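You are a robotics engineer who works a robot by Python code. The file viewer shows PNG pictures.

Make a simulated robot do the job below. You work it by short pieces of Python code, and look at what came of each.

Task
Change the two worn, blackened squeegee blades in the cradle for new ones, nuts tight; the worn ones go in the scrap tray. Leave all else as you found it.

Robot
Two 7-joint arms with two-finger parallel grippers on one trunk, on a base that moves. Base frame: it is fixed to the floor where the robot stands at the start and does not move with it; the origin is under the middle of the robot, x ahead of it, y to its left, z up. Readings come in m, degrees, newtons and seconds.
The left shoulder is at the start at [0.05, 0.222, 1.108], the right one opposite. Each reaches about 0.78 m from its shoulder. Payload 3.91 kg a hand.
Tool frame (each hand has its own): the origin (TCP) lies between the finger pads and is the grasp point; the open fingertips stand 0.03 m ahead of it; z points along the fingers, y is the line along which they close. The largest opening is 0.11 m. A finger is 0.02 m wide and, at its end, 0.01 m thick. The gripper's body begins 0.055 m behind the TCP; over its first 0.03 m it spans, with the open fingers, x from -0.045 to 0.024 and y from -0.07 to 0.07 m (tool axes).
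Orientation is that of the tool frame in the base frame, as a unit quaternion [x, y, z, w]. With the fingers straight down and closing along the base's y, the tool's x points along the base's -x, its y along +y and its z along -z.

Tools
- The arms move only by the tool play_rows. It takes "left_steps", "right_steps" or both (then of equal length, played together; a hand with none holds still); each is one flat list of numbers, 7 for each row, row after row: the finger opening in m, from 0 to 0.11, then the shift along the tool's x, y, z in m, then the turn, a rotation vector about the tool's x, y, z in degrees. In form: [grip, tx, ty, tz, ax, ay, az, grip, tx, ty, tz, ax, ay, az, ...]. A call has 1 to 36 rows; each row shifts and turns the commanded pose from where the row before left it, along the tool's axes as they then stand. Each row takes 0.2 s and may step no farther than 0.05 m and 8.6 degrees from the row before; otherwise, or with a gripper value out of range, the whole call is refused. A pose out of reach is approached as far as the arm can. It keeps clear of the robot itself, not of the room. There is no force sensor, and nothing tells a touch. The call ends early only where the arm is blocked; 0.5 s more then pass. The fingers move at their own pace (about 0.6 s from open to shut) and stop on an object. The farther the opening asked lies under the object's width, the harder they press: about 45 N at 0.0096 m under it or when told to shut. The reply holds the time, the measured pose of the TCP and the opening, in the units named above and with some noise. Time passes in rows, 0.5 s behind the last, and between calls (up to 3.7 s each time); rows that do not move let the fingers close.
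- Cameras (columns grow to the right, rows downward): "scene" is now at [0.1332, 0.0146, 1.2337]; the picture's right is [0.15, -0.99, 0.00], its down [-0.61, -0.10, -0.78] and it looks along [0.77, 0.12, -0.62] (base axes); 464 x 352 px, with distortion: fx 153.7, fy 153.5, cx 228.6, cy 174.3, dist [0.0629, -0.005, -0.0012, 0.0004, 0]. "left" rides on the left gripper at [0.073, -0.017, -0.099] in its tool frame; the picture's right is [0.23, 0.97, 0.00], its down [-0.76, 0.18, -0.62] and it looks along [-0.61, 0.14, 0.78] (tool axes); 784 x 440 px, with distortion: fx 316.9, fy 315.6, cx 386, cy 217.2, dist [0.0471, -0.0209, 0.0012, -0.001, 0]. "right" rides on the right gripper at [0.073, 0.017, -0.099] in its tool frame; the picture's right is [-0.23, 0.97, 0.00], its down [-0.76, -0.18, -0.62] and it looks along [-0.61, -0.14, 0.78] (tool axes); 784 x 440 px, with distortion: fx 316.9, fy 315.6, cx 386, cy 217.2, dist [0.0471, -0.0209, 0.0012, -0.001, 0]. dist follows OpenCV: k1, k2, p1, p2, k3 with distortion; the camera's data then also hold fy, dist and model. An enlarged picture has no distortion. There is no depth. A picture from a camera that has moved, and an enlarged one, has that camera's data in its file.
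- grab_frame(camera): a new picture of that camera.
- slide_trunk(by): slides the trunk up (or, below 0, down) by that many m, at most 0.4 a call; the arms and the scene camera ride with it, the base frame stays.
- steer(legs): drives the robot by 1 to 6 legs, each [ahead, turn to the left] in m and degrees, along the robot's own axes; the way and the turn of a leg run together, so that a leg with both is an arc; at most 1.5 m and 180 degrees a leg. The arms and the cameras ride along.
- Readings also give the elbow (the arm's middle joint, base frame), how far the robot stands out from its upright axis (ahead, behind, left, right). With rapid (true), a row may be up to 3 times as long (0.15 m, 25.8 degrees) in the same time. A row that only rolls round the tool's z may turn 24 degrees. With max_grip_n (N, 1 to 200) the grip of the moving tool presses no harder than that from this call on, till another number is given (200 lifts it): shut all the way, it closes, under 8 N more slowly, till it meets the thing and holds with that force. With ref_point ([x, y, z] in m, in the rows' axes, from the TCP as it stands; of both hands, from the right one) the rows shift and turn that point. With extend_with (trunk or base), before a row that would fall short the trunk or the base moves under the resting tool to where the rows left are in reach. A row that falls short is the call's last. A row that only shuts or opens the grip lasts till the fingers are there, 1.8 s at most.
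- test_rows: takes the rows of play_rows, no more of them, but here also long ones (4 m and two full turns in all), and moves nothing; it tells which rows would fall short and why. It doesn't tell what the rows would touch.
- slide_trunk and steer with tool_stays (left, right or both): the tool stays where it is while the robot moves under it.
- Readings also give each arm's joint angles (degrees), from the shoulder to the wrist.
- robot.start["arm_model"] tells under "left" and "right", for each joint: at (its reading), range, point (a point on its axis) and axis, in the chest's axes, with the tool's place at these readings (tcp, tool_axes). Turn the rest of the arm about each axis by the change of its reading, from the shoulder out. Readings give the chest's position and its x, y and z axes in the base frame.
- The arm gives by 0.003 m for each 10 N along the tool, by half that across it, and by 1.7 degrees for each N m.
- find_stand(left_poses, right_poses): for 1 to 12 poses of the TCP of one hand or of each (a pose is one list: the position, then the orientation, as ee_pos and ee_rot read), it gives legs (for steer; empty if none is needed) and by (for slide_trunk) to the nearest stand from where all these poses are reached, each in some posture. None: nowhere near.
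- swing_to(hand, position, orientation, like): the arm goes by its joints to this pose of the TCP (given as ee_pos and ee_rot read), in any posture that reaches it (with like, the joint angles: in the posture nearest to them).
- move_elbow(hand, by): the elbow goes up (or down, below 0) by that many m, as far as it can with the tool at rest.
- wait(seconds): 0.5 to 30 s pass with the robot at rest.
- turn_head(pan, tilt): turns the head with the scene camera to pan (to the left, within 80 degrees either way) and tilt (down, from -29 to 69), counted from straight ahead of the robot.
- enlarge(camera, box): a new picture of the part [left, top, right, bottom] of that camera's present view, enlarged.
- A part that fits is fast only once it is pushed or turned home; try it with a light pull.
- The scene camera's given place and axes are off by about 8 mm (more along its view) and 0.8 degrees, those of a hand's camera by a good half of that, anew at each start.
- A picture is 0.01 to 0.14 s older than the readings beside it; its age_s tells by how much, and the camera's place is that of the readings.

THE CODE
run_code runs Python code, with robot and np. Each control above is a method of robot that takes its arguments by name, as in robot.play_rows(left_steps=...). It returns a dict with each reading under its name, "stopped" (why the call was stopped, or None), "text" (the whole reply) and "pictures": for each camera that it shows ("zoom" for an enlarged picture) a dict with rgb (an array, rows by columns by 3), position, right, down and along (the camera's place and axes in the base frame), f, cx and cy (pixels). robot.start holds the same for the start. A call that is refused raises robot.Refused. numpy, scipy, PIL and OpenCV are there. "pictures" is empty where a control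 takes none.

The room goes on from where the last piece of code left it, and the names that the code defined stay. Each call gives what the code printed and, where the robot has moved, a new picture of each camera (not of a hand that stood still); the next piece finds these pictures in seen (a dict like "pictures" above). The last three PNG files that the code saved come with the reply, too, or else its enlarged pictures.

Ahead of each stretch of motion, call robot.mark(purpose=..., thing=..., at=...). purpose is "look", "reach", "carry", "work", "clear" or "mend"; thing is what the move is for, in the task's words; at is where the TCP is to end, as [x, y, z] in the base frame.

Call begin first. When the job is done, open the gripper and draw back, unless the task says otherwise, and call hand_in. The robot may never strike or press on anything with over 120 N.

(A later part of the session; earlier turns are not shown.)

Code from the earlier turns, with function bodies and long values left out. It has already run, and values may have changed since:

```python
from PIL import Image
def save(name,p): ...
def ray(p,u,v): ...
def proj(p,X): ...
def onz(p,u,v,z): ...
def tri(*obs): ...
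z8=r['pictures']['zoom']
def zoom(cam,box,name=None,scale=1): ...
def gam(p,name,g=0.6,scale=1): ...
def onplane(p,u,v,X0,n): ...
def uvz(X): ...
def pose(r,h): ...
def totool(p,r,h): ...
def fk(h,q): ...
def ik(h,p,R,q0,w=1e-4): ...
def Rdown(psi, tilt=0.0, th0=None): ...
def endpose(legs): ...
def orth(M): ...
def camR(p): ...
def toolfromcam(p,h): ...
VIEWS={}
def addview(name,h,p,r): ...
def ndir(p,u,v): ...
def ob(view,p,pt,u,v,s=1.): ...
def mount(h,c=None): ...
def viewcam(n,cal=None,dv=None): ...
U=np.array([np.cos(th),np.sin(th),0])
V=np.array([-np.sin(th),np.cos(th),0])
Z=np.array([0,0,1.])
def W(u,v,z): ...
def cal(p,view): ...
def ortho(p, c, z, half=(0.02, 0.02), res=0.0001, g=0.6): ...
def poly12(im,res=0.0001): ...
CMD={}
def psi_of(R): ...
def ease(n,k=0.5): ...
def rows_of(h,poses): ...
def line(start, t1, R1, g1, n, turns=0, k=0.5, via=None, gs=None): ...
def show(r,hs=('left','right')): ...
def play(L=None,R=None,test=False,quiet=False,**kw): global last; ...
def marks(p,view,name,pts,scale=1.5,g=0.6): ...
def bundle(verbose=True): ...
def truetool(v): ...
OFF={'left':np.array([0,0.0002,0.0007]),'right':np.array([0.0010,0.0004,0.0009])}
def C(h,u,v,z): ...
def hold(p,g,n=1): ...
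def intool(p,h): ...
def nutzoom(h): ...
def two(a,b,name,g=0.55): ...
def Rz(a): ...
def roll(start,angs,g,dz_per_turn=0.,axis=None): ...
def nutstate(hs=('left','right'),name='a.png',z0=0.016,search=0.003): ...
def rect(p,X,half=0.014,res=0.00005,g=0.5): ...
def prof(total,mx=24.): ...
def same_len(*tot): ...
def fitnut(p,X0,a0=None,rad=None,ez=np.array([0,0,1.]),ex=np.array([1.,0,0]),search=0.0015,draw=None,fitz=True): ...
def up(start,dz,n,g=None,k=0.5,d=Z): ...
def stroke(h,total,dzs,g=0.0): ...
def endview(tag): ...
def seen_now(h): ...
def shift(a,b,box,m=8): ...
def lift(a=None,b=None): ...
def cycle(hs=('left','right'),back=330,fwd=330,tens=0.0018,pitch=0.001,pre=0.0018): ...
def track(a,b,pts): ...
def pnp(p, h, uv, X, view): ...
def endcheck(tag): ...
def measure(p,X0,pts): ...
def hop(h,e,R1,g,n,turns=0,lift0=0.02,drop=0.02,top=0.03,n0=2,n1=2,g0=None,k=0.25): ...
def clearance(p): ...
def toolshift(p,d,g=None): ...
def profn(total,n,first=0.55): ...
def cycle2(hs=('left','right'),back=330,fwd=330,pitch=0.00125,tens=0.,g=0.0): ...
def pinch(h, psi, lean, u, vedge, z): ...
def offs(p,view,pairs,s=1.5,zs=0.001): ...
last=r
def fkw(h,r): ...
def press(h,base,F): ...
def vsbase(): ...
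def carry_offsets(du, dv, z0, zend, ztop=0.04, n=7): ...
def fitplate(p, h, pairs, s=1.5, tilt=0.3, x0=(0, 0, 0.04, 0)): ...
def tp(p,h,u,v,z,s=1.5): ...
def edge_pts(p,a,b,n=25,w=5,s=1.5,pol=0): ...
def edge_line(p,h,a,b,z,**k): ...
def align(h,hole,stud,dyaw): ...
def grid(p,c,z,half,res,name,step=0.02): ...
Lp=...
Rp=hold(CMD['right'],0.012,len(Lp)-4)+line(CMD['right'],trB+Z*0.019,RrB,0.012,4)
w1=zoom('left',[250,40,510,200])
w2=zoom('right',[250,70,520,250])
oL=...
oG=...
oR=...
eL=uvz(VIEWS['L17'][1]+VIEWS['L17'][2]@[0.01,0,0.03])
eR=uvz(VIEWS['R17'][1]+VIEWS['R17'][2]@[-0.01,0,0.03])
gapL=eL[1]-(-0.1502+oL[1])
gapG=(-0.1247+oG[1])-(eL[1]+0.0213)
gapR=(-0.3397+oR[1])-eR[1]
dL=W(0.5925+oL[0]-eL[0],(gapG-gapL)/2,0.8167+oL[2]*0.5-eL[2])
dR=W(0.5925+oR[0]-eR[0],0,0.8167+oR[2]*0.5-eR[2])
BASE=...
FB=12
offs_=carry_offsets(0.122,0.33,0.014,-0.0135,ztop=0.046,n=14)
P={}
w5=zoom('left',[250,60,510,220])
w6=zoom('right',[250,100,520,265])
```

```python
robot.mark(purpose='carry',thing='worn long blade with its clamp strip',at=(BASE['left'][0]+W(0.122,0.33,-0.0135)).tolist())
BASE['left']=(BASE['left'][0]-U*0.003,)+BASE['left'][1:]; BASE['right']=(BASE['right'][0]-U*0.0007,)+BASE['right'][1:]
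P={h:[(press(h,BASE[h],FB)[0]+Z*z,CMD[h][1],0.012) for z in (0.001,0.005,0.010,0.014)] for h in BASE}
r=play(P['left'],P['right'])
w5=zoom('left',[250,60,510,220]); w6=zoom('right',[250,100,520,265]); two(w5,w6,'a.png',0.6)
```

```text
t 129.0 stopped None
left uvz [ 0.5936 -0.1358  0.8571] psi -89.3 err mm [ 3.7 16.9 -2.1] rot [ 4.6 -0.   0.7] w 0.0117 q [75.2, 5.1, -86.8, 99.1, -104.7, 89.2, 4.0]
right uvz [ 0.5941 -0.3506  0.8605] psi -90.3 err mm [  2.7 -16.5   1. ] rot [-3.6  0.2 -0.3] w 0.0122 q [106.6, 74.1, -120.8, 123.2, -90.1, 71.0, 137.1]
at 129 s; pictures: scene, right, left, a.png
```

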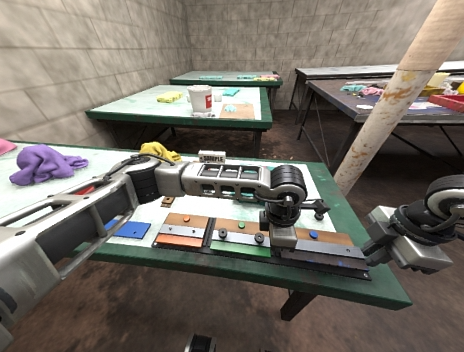

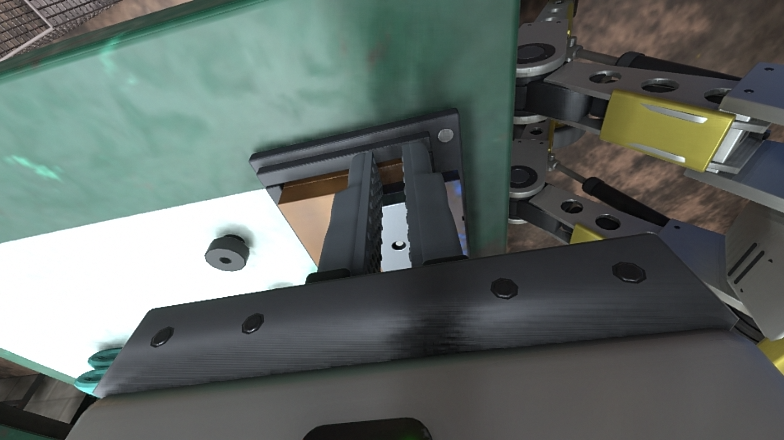

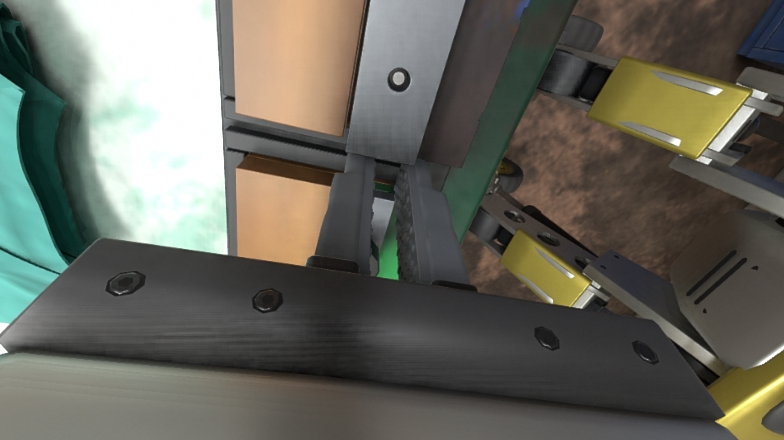

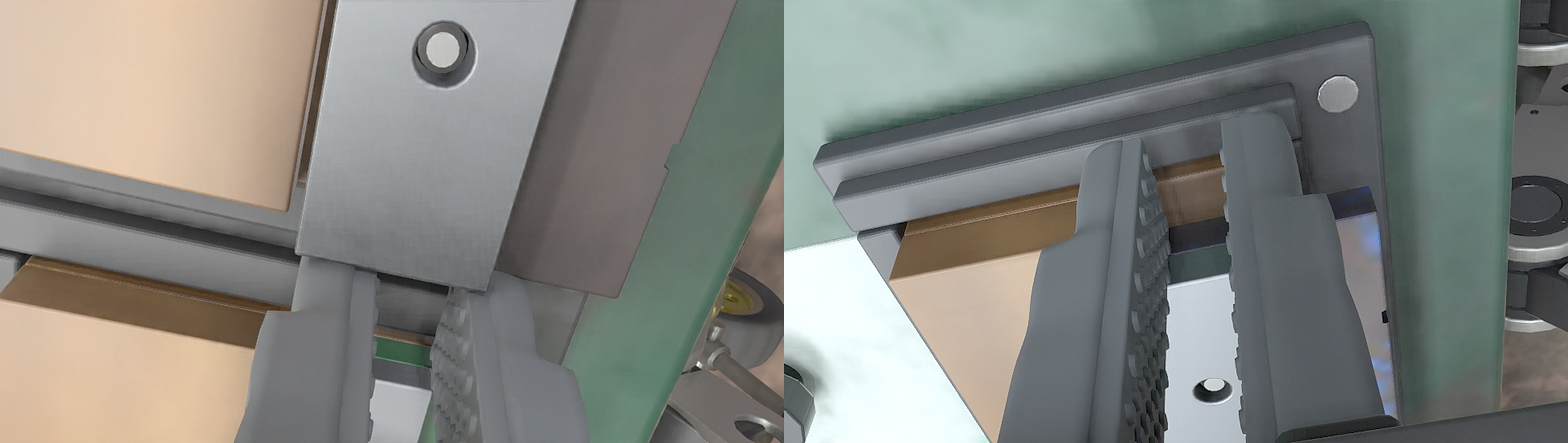

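```python
offs_=carry_offsets(0.121,0.33,0.014,-0.0135,ztop=0.048,n=14); P={}
for h,ex in (('left',W(0.003,0,0)),('right',W(-0.003,0,0.001))):
    b=press(h,BASE[h],FB); P[h]=[(b[0]+W(*o)+ex*o[1]/0.33,b[1],0.012) for o in offs_]; BASE[h]=(BASE[h][0]+W(*offs_[-1])+ex,)+BASE[h][1:]
r=play(P['left'],P['right']); vsbase()
w5=zoom('left',[250,60,510,220]); w6=zoom('right',[250,100,520,265]); two(w5,w6,'a.png',0.6)
```

```text
t 133.3 stopped None
left uvz [0.7126 0.1953 0.8316] psi -89.1 err mm [-1.3 18.  -0.1] rot [3.5 0.1 0.9] w 0.0119 q [69.2, 53.2, -77.8, 95.0, -98.1, 82.6, -48.3]
right uvz [ 0.7125 -0.0205  0.8332] psi -90.5 err mm [  3.1 -16.4   0.2] rot [-3.4 -0.1 -0.5] w 0.0122 q [92.1, 4.8, -110.2, 75.9, -80.5, 65.6, 158.7]
left vs contact pose [-1.3  1.   1.7] [-0.94  0.05  0.9 ]
right vs contact pose [3.1 0.6 2.1] [ 1.02 -0.08 -0.48]
at 133 s; pictures: scene, right, left, a.png
```

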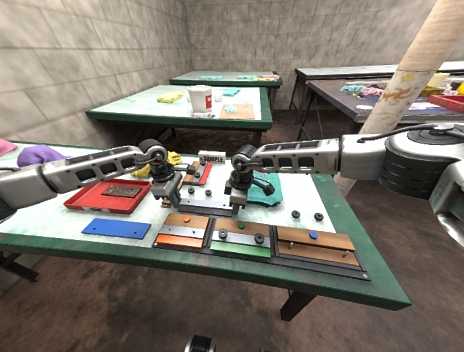

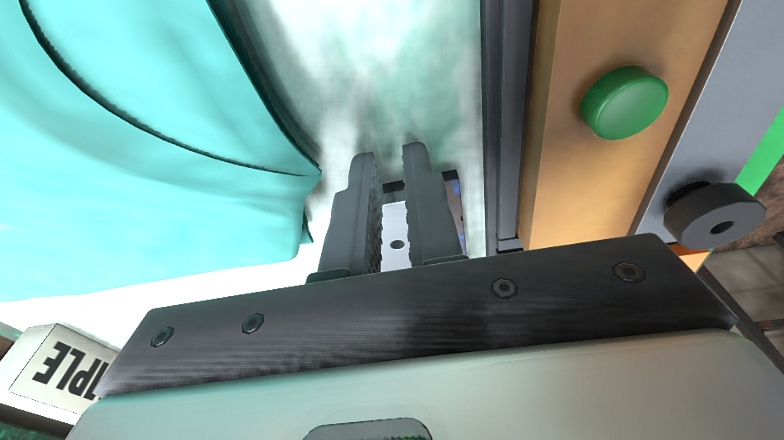

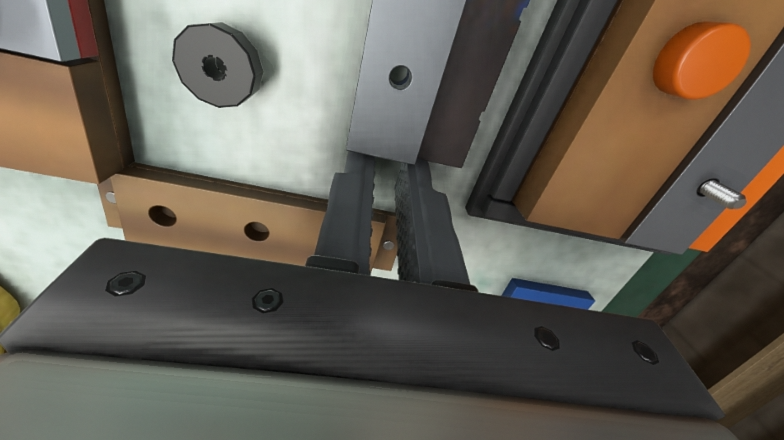

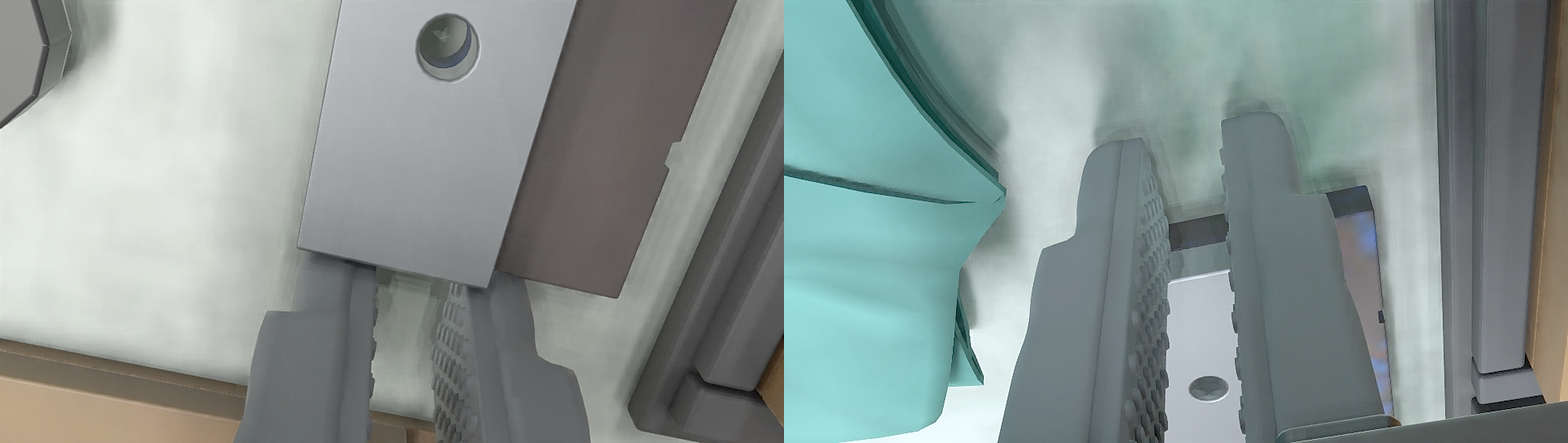

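```python
addview('L18','left',w5,last); addview('R18','right',w6,last)
ql,qr=cal(w5,'L18'),cal(w6,'R18')
zl=VIEWS['L18'][1][2]-0.03+0.0009; zr=VIEWS['R18'][1][2]-0.03+0.0009; print('tips',zl,zr)
print('left blade corner',uvz(onz(ql,617,297,zl+0.0058)),'cradle corner',uvz(onz(ql,629,410,0.80)),'hole',uvz(onz(ql,448,47,zl+0.0138)))
print('right blade corner',uvz(onz(qr,1375-784,208,zr+0.0058)),'cradle edge',uvz(onz(qr,1440-784,208,0.80)),'shirt',uvz(onz(qr,1005-784,197,0.825)),uvz(onz(qr,983-784,384,0.803)),'hole',uvz(onz(qr,1208-784,388,zr+0.0138)))
```

```text
tips 0.802664360500165 0.8041902711450365
left blade corner [0.6826 0.1811 0.8085] cradle corner [0.6692 0.2045 0.8   ] hole [0.7186 0.1513 0.8165]
right blade corner [ 0.6832 -0.0089  0.81  ] cradle edge [0.6701 0.0024 0.8   ] shirt [ 0.7378 -0.0369  0.825 ] [0.7702 0.0246 0.803 ] hole [0.7194 0.0211 0.818 ]
at 133 s; pictures: none, as the robot has not moved
```

```python
P={}
for h,sg,dz in (('left',-1,-0.0006),('right',1,-0.002)):
    BASE[h]=(BASE[h][0]+W(0.003,0,dz),)+BASE[h][1:]
    p=[press(h,BASE[h],F) for F in (FB,FB,8,4,0)]; p+=up(p[-1],-sg*0.0035,1,d=V); p+=up(p[-1],0.035,2,k=0); P[h]=p
r=play(P['left'],P['right'])
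q=cal(z8,'L0'); bc=np.array([uvz(onz(q,u,v,0.8072)) for u,v in [(108,48),(496,59),(455,152),(97,142),(166,77),(426,85)]]); print(bc)
BLC=bc[:4].mean(0); d=bc[1]+bc[2]-bc[0]-bc[3]; BLA=np.degrees(np.arctan2(d[1],d[0])); print(BLC,BLA)
OFF['left']=np.array([-0.0005,0.001,0.0028]); OFF['right']=np.array([-0.0003,-0.0012,0.0024])
Lp=hop('left',C('left',BLC[0],BLC[1]+0.01,0.852),Rdown(BLA),0.066,10,n0=0,drop=0.015,top=0.02,n1=2)
if np.array(rows_of('left',Lp)).reshape(-1,7)[:,6].sum()>0: Lp=hop('left',C('left',BLC[0],BLC[1]+0.01,0.852),Rdown(BLA),0.066,10,turns=1,n0=0,drop=0.015,top=0.02,n1=2)
Rp=line(CMD['right'],C('right',0.722,0.058,0.857),Rdown(-90.3),0.042,7,via=[C('right',0.722,0.05,0.875)]); Rp+=hold(Rp[-1],0.042,5)
print(np.array(rows_of('left',Lp)).reshape(-1,7)[:,6].sum(),[tuple((uvz(q[0])-[0,0,.0272]).round(3).tolist()) for q in Lp])
play(Lp+up(Lp[-1],-0.02,1),Rp+up(Rp[-1],-0.016,1),test=True);
```

```text
t 135.3 stopped None
left uvz [0.7157 0.1966 0.867 ] psi -90.0 err mm [-1.2 -1.2  2.7] rot [-0.  0.  0.] w 0.0119 q [72.7, 53.6, -76.4, 96.1, -96.3, 87.2, -48.6]
right uvz [ 0.7129 -0.025   0.8671] psi -90.2 err mm [ 0.5 -0.5  3. ] rot [ 0.1  0.1 -0.1] w 0.0122 q [95.9, 5.9, -108.4, 77.8, -78.2, 69.2, 158.7]
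[[0.5758 0.2424 0.8072]
 [0.5752 0.4322 0.8072]
 [0.6244 0.4331 0.8072]
 [0.6245 0.243  0.8072]
 [0.589  0.2729 0.8072]
 [0.5891 0.4032 0.8072]]
[0.6    0.3377 0.8072] 90.09609825295537
-179.86877745183997 [(0.715, 0.201, 0.842), (0.707, 0.21, 0.846), (0.695, 0.226, 0.849), (0.678, 0.248, 0.851), (0.659, 0.272, 0.852), (0.639, 0.297, 0.851), (0.623, 0.318, 0.849), (0.61, 0.334, 0.846), (0.603, 0.344, 0.842), (0.6, 0.347, 0.837), (0.6, 0.347, 0.827), (0.6, 0.347, 0.822)]
every row is in reach
at 135 s; pictures: scene, right, left
```

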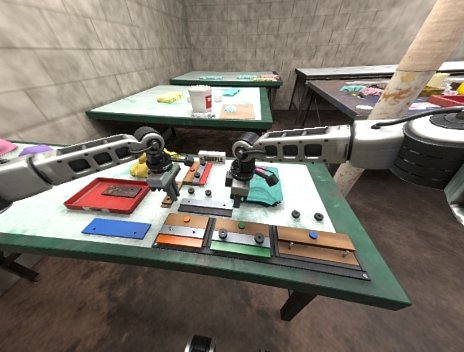

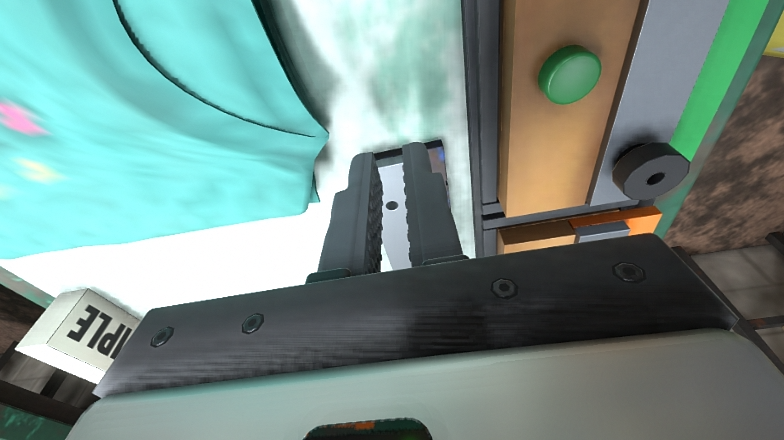

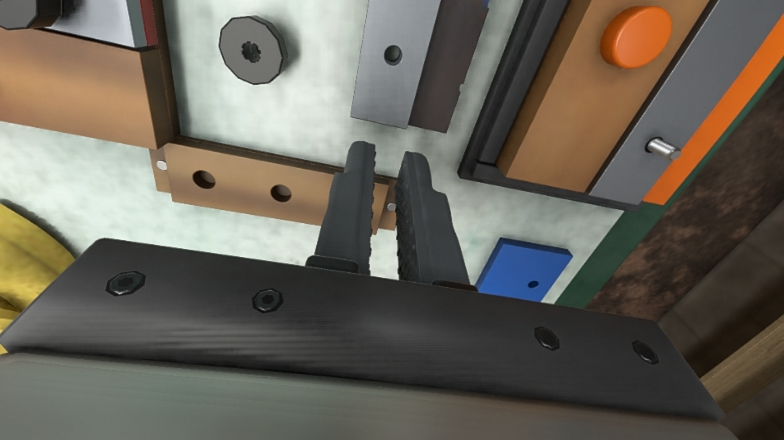

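```python
robot.mark(purpose='reach',thing='new blue blade and the long clamp strip',at=W(BLC[0],BLC[1]+0.01,0.8325).tolist())
Rp=hold(CMD['right'],0.042,5)+line(CMD['right'],C('right',0.722,0.058,0.857),Rdown(-90.3),0.042,7,via=[C('right',0.722,0.05,0.872)])
r=play(Lp,Rp,rapid=True)
b1=zoom('left',[200,0,560,270]); b2=zoom('right',[230,0,560,270])
for p,n in ((b1,'a.png'),(b2,'b.png')): Image.fromarray((255*(p['rgb']/255.)**0.7).astype(np.uint8)).resize((1176,664),Image.BICUBIC).save(n)
```

```text
t 138.2 stopped None
left uvz [0.5998 0.3461 0.8525] psi 90.2 err mm [-0.6 -0.6  3.3] rot [0.1 0.1 0.1] w 0.0659 q [59.9, 86.2, -72.0, 113.1, -96.7, 79.7, 117.6]
right uvz [0.7213 0.06   0.8573] psi -90.1 err mm [-1.   0.8  2.7] rot [ 0.1 -0.2  0.2] w 0.0417 q [91.6, -15.4, -108.7, 50.9, -76.7, 76.1, 154.3]
at 138 s; pictures: scene, right, left, a.png, b.png
```

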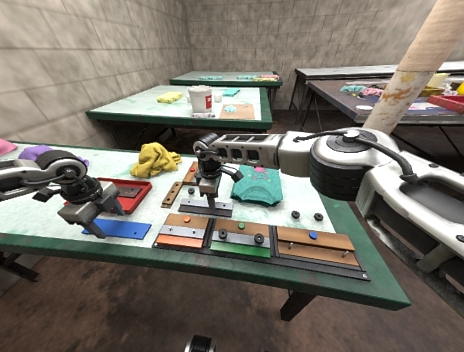

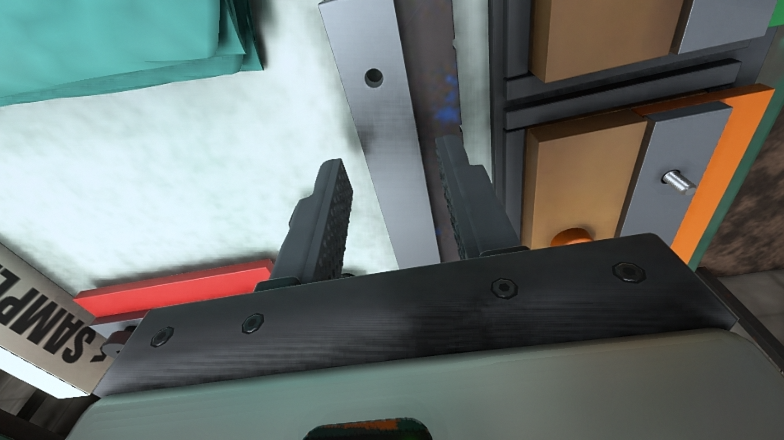

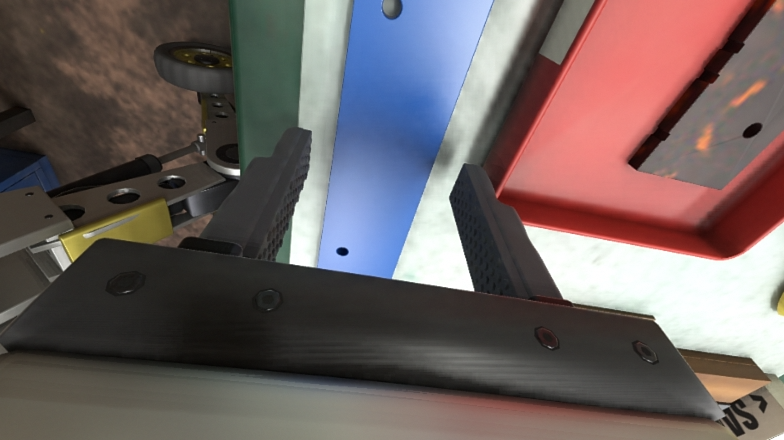

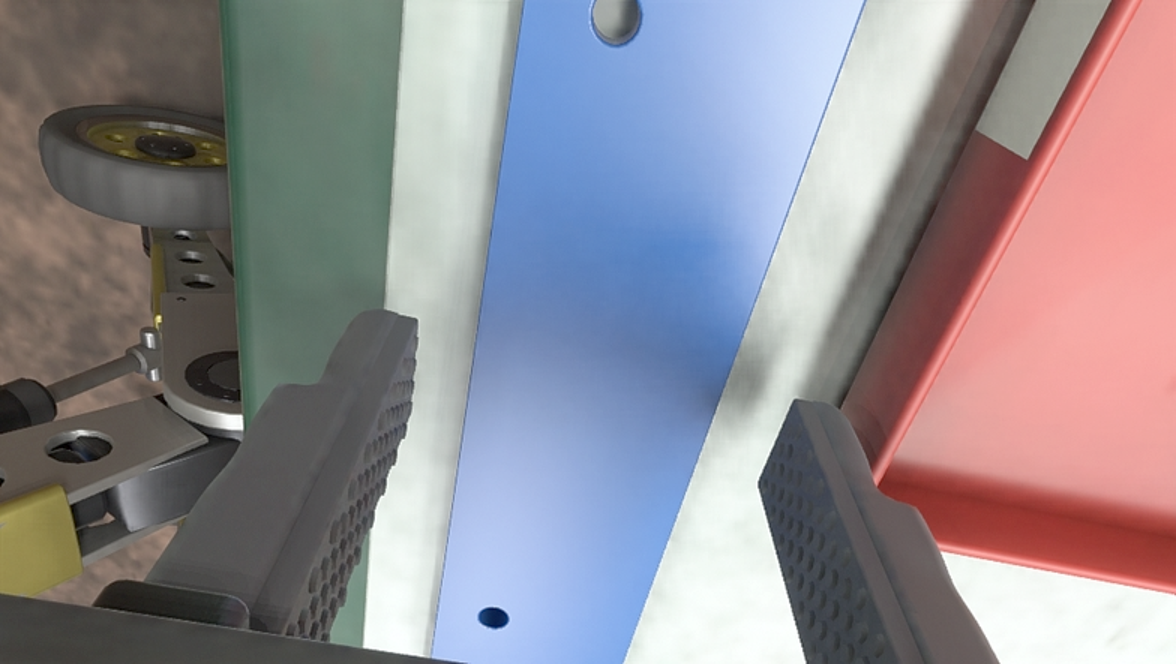

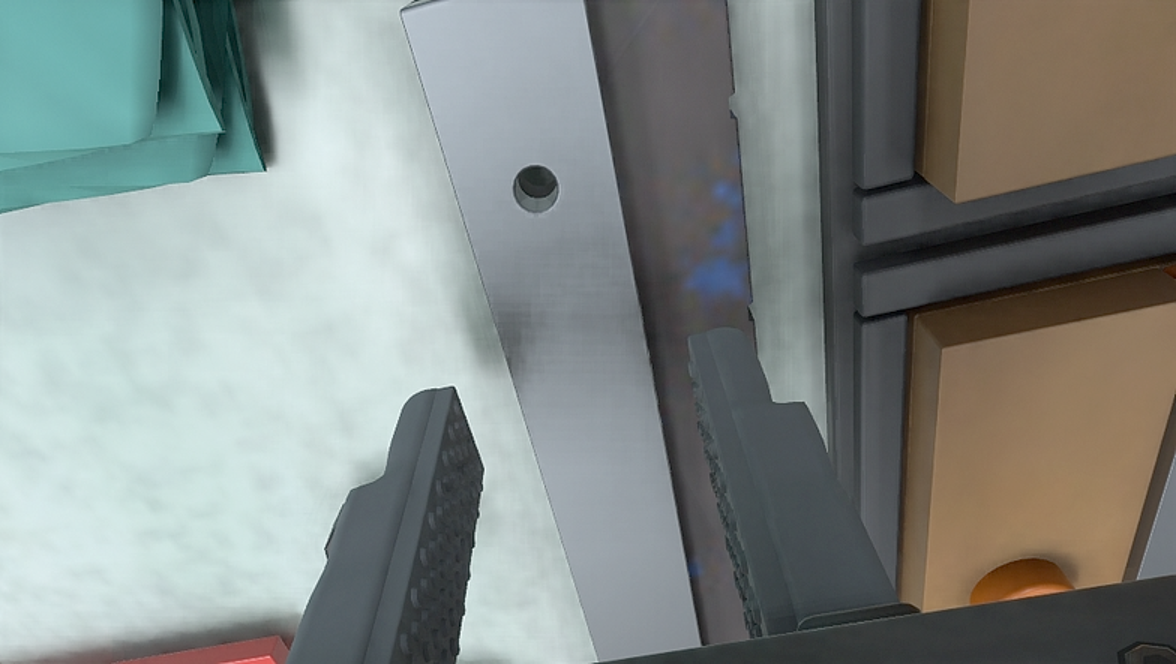

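```python
x=fitplate(b1,'left',[((0.065,-0.011),(616,17)),((-0.065,-0.011),(493,618))],x0=(-0.01,0,0.045,0),tilt=0.05)
e1=edge_line(b1,'left',(523,0),(433,650),x[2]*1e-3,w=3); e2=edge_line(b1,'left',(867,0),(625,660),x[2]*1e-3,w=3)
zc=0.5*(0.8573+uvz(toolfromcam(b2,'right')[0])[2])-0.8155; print('strip depth',zc)
f1=edge_line(b2,'right',(400,11),(595,660),zc,w=3); f2=edge_line(b2,'right',(584,0),(702,640),zc,w=3); hb=tp(b2,'right',536,189,zc); print(hb)
cl,cr=CMD['left'],CMD['right']
el=toolshift(cl,[x[0]*1e-3+0.0105,(e1[0]+e2[0])/2e3,x[2]*1e-3-0.025]); er=toolshift(cr,[hb[0]*1e-3-0.045,(f1[0]+f2[0])/2e3,zc-0.025])
Lp=line(cl,el[0],cl[1]@Rz(np.degrees(e1[1]+e2[1])/2),0.059,3); Lp+=hold(Lp[-1],0.0)
Rp=line(cr,er[0],cr[1]@Rz(np.degrees(f1[1]+f2[1])/2),0.038,3); Rp+=hold(Rp[-1],0.0)
print(uvz(el[0]-cl[0]),uvz(er[0]-cr[0]))
r=play(Lp,Rp)
b3=zoom('left',[200,0,560,270]); b4=zoom('right',[230,0,560,270])
for p,n in ((b3,'a.png'),(b4,'b.png')): Image.fromarray((255*(p['rgb']/255.)**0.7).astype(np.uint8)).resize((1176,664),Image.BICUBIC).save(n)
k6=zoom('scene',[270,215,380,290]); VIEWS['S4']=('scene',k6['position'],camR(k6)); marks(k6,'S4','c.png',[W(.5988,-.1799,.8425),W(.5987,-.3099,.8425),'Bw_lr'],2.5)
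```

```text
plate origin mm [-7.58  0.08 44.6 ] yaw 0.08 tilt [ 0. -0.] resid 0.0
  edge y0 -24.60 angle 0.03 (x -75..52) rms 0.07
  edge y0 24.83 angle -0.04 (x -68..64) rms 0.05
strip depth 0.04114684700440707
  edge y0 -13.39 angle -0.14 (x -69..62) rms 0.01
  edge y0 14.21 angle -0.04 (x -69..58) rms 0.07
[37.3268  0.5303 41.1468]
[ 0.0001  0.0029 -0.0196] [-0.0004  0.0077 -0.0161]
t 140.1 stopped None
left uvz [0.6005 0.3499 0.8329] psi 90.1 err mm [-0.1  0.3  3.3] rot [ 0.1  0.1 -0. ] w 0.0491 q [57.7, 85.5, -73.3, 111.6, -98.3, 76.5, 117.1]
right uvz [0.7215 0.0662 0.8392] psi -90.1 err mm [-0.4 -0.7  0.7] rot [ 0.1 -0.2  0.1] w 0.0271 q [89.2, -17.6, -109.6, 47.3, -77.4, 75.2, 153.2]
at 140 s; pictures: scene, right, left, a.png, b.png, c.png
```

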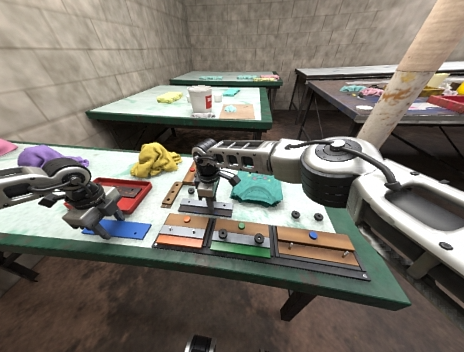

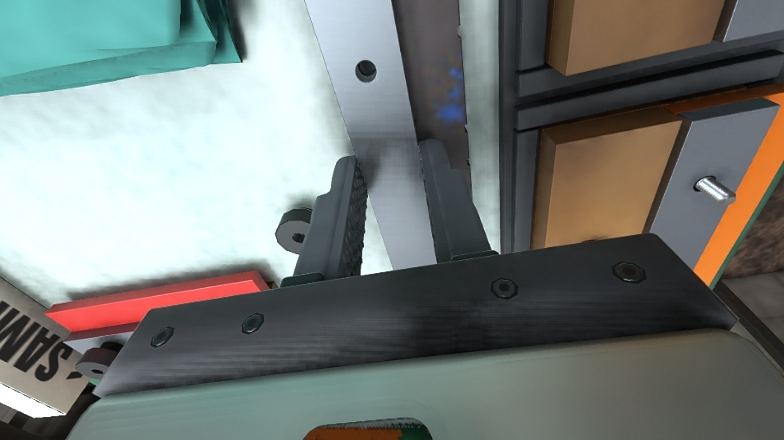

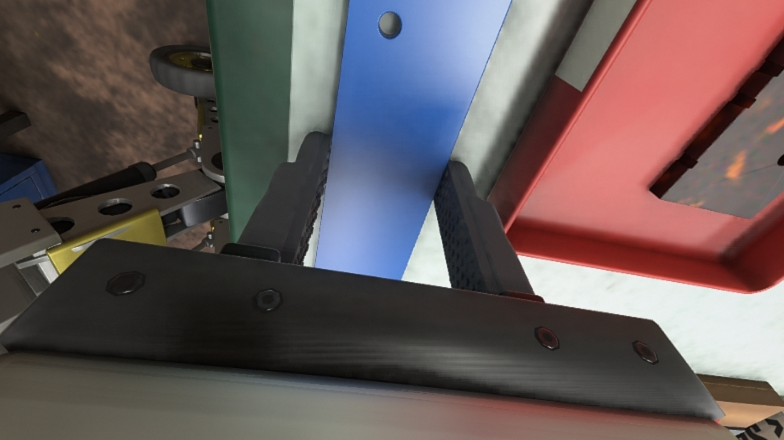

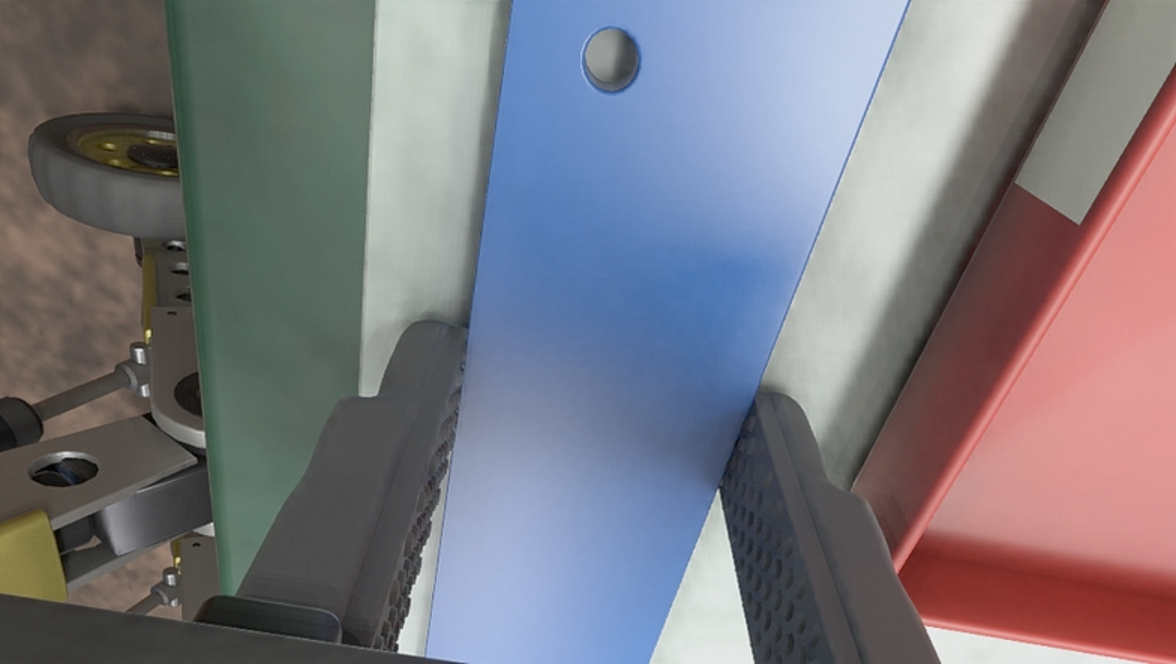

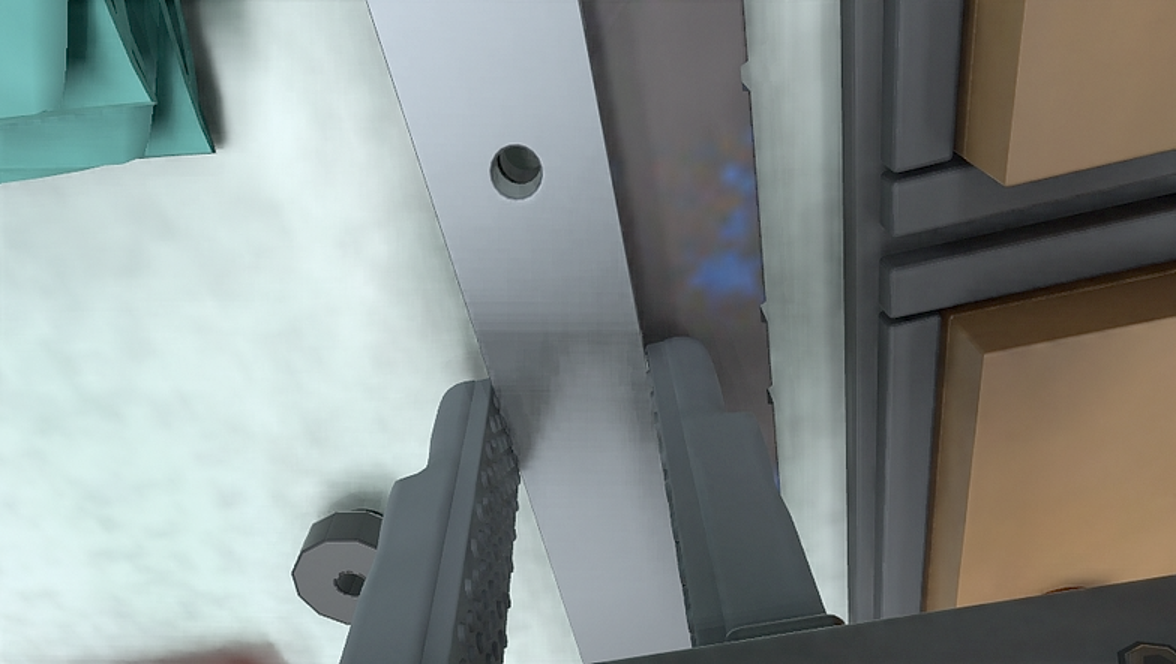

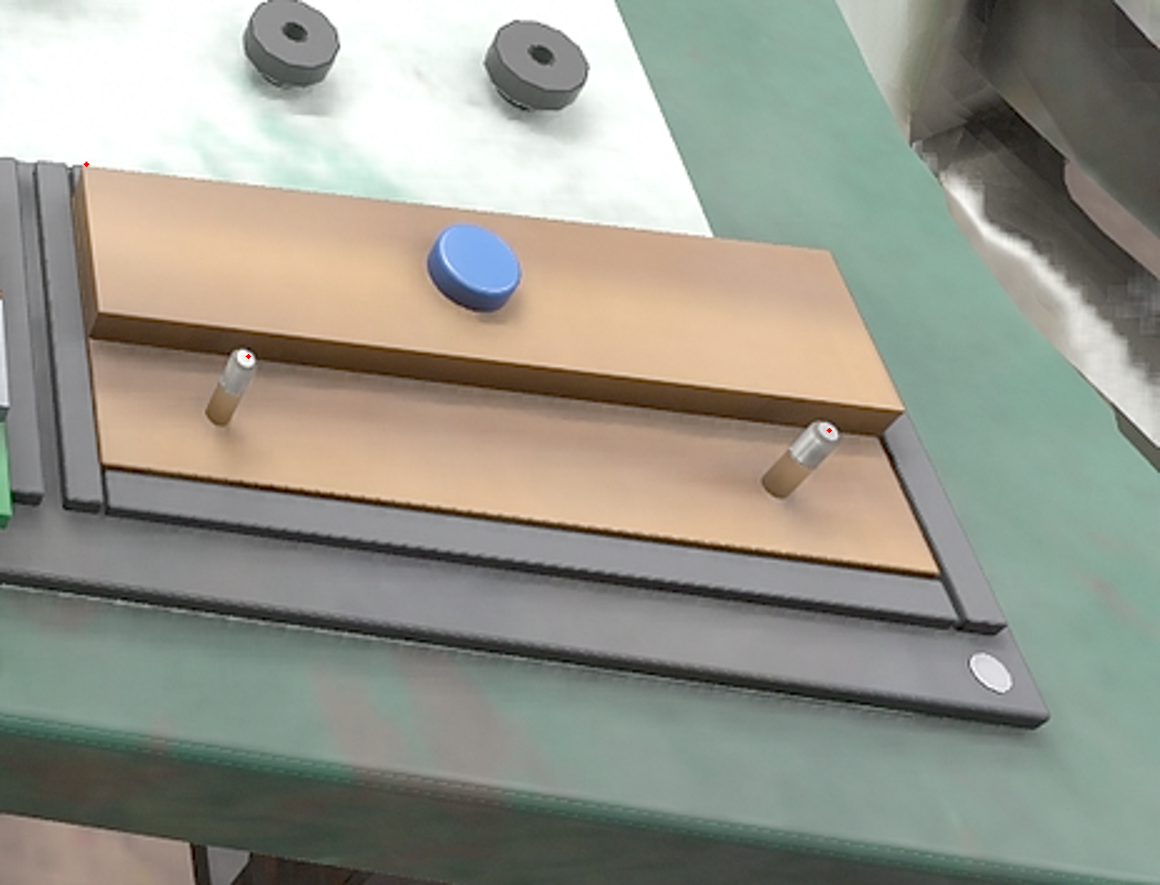

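```python
HB=tp(b3,'left',611,60,0.025); print(HB)
OFF['left']=np.array([-0.0014,-0.002,0.0026])
e=C('left',0.5987+HB[1]*1e-3,-0.3095+HB[0]*1e-3,0.8425+0.005+0.033)
Lp=hop('left',e,Rdown(270),0.0,18,lift0=0.04,drop=0.016,top=0.03,n1=2)
if np.array(rows_of('left',Lp)).reshape(-1,7)[:,6].sum()<0: Lp=hop('left',e,Rdown(270),0.0,18,turns=-1,lift0=0.04,drop=0.016,top=0.03,n1=2)
Rp=hop('right',C('right',0.74,-0.40,0.90),Rdown(-90),0.0,13,lift0=0.045,drop=0,top=0.01,n1=0); Rp+=hold(Rp[-1],0.0,len(Lp)-len(Rp))
print(np.array(rows_of('left',Lp)).reshape(-1,7)[:,6].sum(),[tuple((uvz(q[0])-[0,0,.0304]).round(3).tolist()) for q in Lp]); print([tuple((uvz(q[0])-[0,0,.0306]).round(3).tolist()) for q in Rp])
t_=play(Lp+up(Lp[-1],-0.021,1),Rp+hold(Rp[-1],0.),test=True)
```

```text
[ 54.4021 -11.096   25.    ]
180.1012003742966 [(0.601, 0.35, 0.819), (0.601, 0.35, 0.839), (0.601, 0.346, 0.846), (0.6, 0.335, 0.853), (0.6, 0.316, 0.859), (0.599, 0.288, 0.865), (0.599, 0.252, 0.871), (0.598, 0.208, 0.875), (0.597, 0.158, 0.879), (0.596, 0.104, 0.881), (0.595, 0.048, 0.883), (0.594, -0.008, 0.884), (0.593, -0.062, 0.883), (0.592, -0.112, 0.882), (0.591, -0.155, 0.88), (0.59, -0.191, 0.878), (0.59, -0.219, 0.874), (0.589, -0.239, 0.871), (0.589, -0.25, 0.867), (0.589, -0.253, 0.864), (0.589, -0.253, 0.853), (0.589, -0.253, 0.848)]
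[(0.722, 0.067, 0.83), (0.722, 0.067, 0.853), (0.722, 0.062, 0.857), (0.723, 0.045, 0.861), (0.724, 0.015, 0.865), (0.726, -0.026, 0.868), (0.728, -0.078, 0.87), (0.73, -0.136, 0.872), (0.732, -0.196, 0.873), (0.735, -0.254, 0.873), (0.737, -0.306, 0.873), (0.738, -0.347, 0.872), (0.739, -0.377, 0.87), (0.74, -0.394, 0.869), (0.74, -0.399, 0.867), (0.74, -0.399, 0.867), (0.74, -0.399, 0.867), (0.74, -0.399, 0.867), (0.74, -0.399, 0.867), (0.74, -0.399, 0.867), (0.74, -0.399, 0.867), (0.74, -0.399, 0.867)]
every row is in reach
at 140 s; pictures: scene
```

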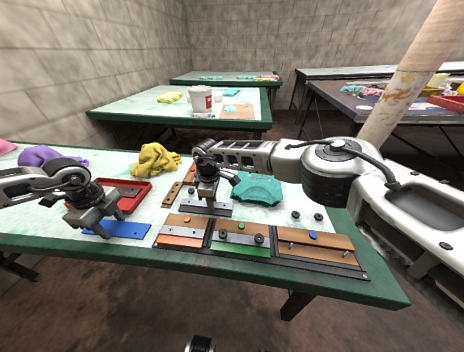

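```python
robot.mark(purpose='carry',thing='new blue blade',at=W(0.5877,-0.255,0.8595).tolist())
r=play(Lp,Rp,rapid=True)
b5=zoom('left',[170,0,530,270]); hz=zoom('left',[370,5,410,45])
Image.fromarray((255*(b5['rgb']/255.)**0.7).astype(np.uint8)).resize((1176,664),Image.BICUBIC).save('a.png'); gam(hz,'b.png',0.7)
```

```text
t 144.9 stopped None
left uvz [ 0.5902 -0.253   0.8805] psi -89.9 err mm [1.2 0.1 2.6] rot [0.1 0.1 0.1] w 0.0491 q [81.3, -21.4, -89.1, 68.1, -99.1, 90.9, -0.2]
right uvz [ 0.7402 -0.3989  0.9005] psi -90.1 err mm [-0.1 -0.1  2.9] rot [ 0.   0.  -0.1] w 0.0271 q [104.1, 54.2, -114.6, 85.3, -80.5, 77.9, 118.0]
at 145 s; pictures: scene, right, left, a.png, b.png
```

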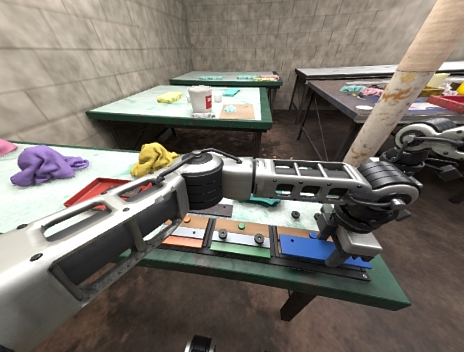

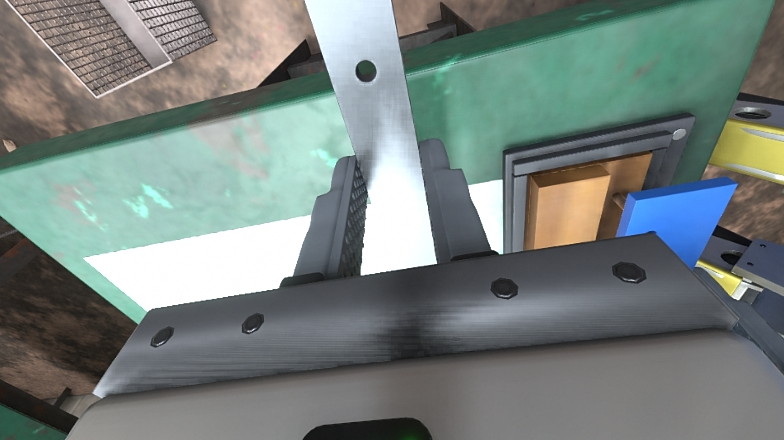

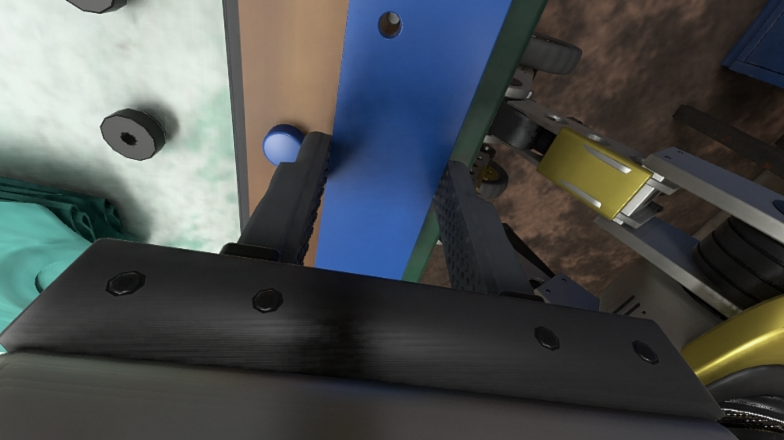

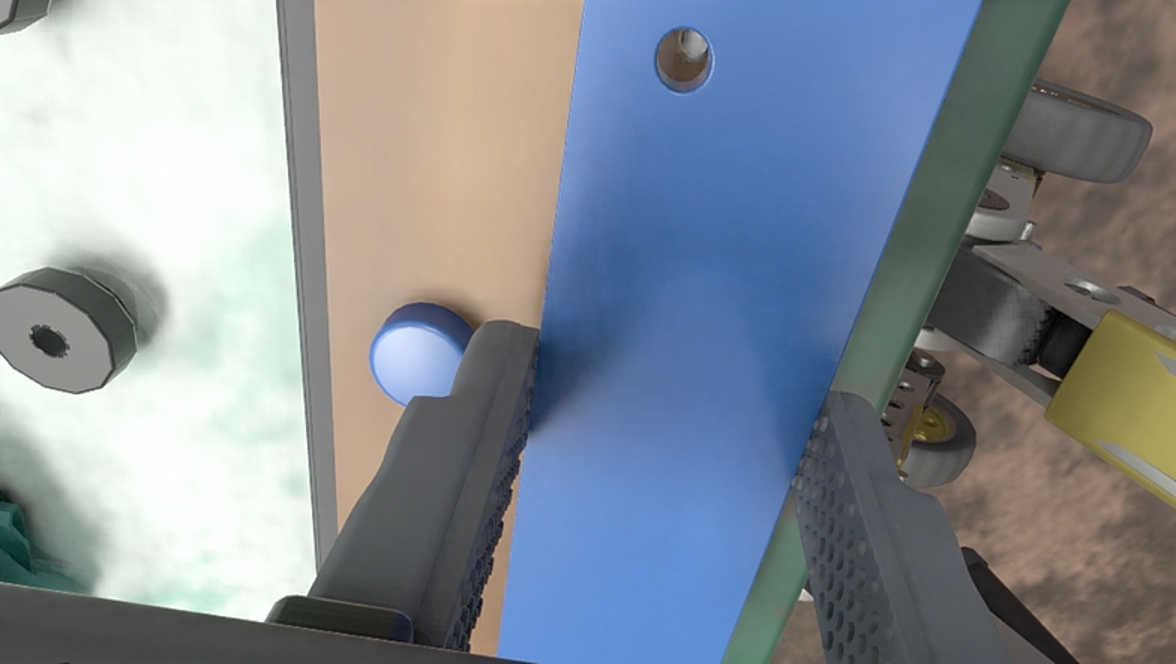

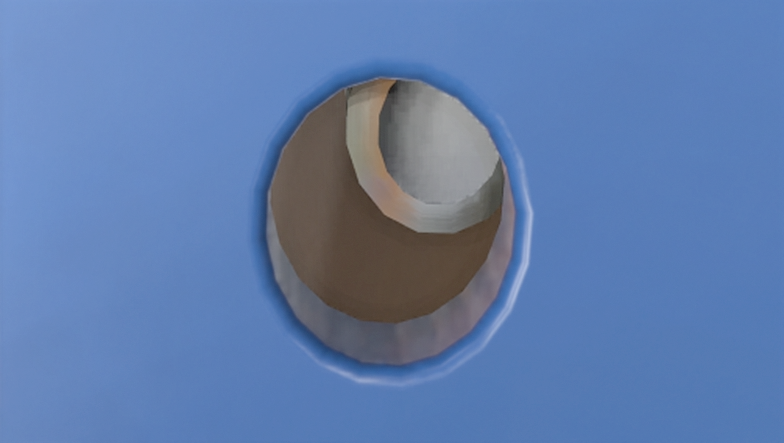

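```python
zt=0.5*(0.8805+uvz(toolfromcam(b5,'left')[0])[2]); print(zt)
H1=tp(hz,'left',392,222,.025,1); st1=tp(hz,'left',439,134,zt-.8425,1); print(H1,st1)
w_=edge_line(b5,'left',(315,0),(336,540),zt-.8286,w=3); r_=edge_line(b5,'left',(276,0),(314,570),zt-.806,w=2)
e1=edge_line(b5,'left',(583,0),(541,325),.025,w=3); e1b=edge_line(b5,'left',(525,450),(499,650),.025,w=3); e2=edge_line(b5,'left',(982,0),(832,390),.025,w=3); e2b=edge_line(b5,'left',(788,500),(724,660),.025,w=3)
print('knob',tp(b5,'left',418,363,zt-.8355))
k7=zoom('scene',[270,215,380,290]); Image.fromarray(k7['rgb']).resize((1160,885),Image.BICUBIC).save('a.png')
```

```text
0.8797639267910522
[ 54.3715 -10.9714  25.    ] [55.4299 -9.5543 37.2639]
  edge y0 -67.76 angle 0.05 (x -57..42) rms 0.06
  edge y0 -82.41 angle 0.12 (x -88..36) rms 0.01
  edge y0 -25.08 angle -0.03 (x 16..56) rms 0.04
  edge y0 -25.18 angle 0.06 (x -63..-14) rms 0.09
  edge y0 24.37 angle 0.08 (x 16..67) rms 0.06
  edge y0 24.42 angle -0.30 (x -55..-13) rms 0.05
knob [ -9.3015 -48.709   44.2639]
at 145 s; pictures: a.png
```

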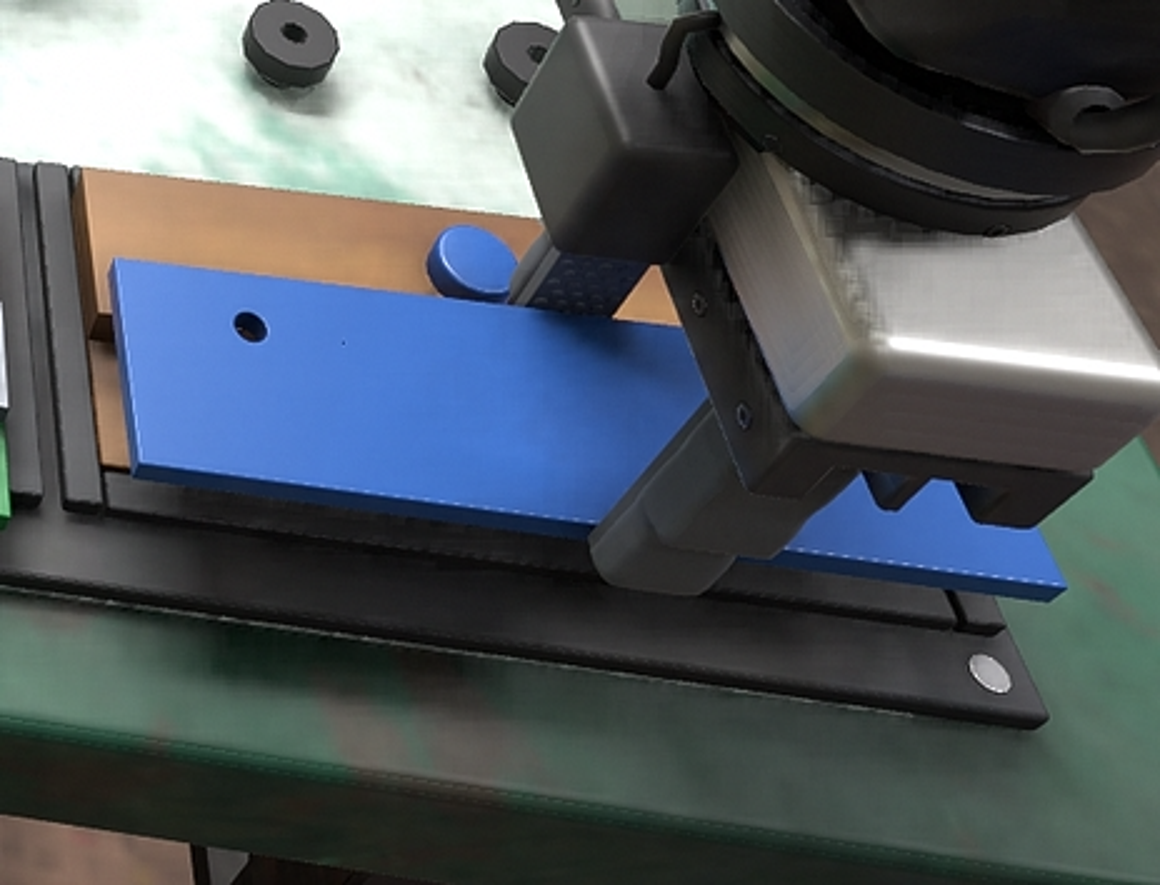

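```python
c=align('left',H1,st1,0.05)
Lp=[(c[0]-Z*d,c[1],0.0) for d in (0.001,0.004,0.007,0.010,0.014,0.018,0.0207)]
r=play(Lp,None)
b6=zoom('left',[170,0,530,270]); k7=zoom('scene',[270,215,380,290]); Image.fromarray(k7['rgb']).resize((1160,885),Image.BICUBIC).save('a.png')
```

```text
shift mm [1.0489 1.3697 0.    ] yaw 0.05
t 146.6 stopped None
left uvz [ 0.5874 -0.2533  0.8594] psi -89.9 err mm [-0.3  0.8  2.2] rot [ 0.1 -0.1  0.1] w 0.0491 q [79.3, -21.7, -91.1, 67.2, -100.3, 88.9, -0.4]
at 147 s; pictures: scene, left, a.png
```

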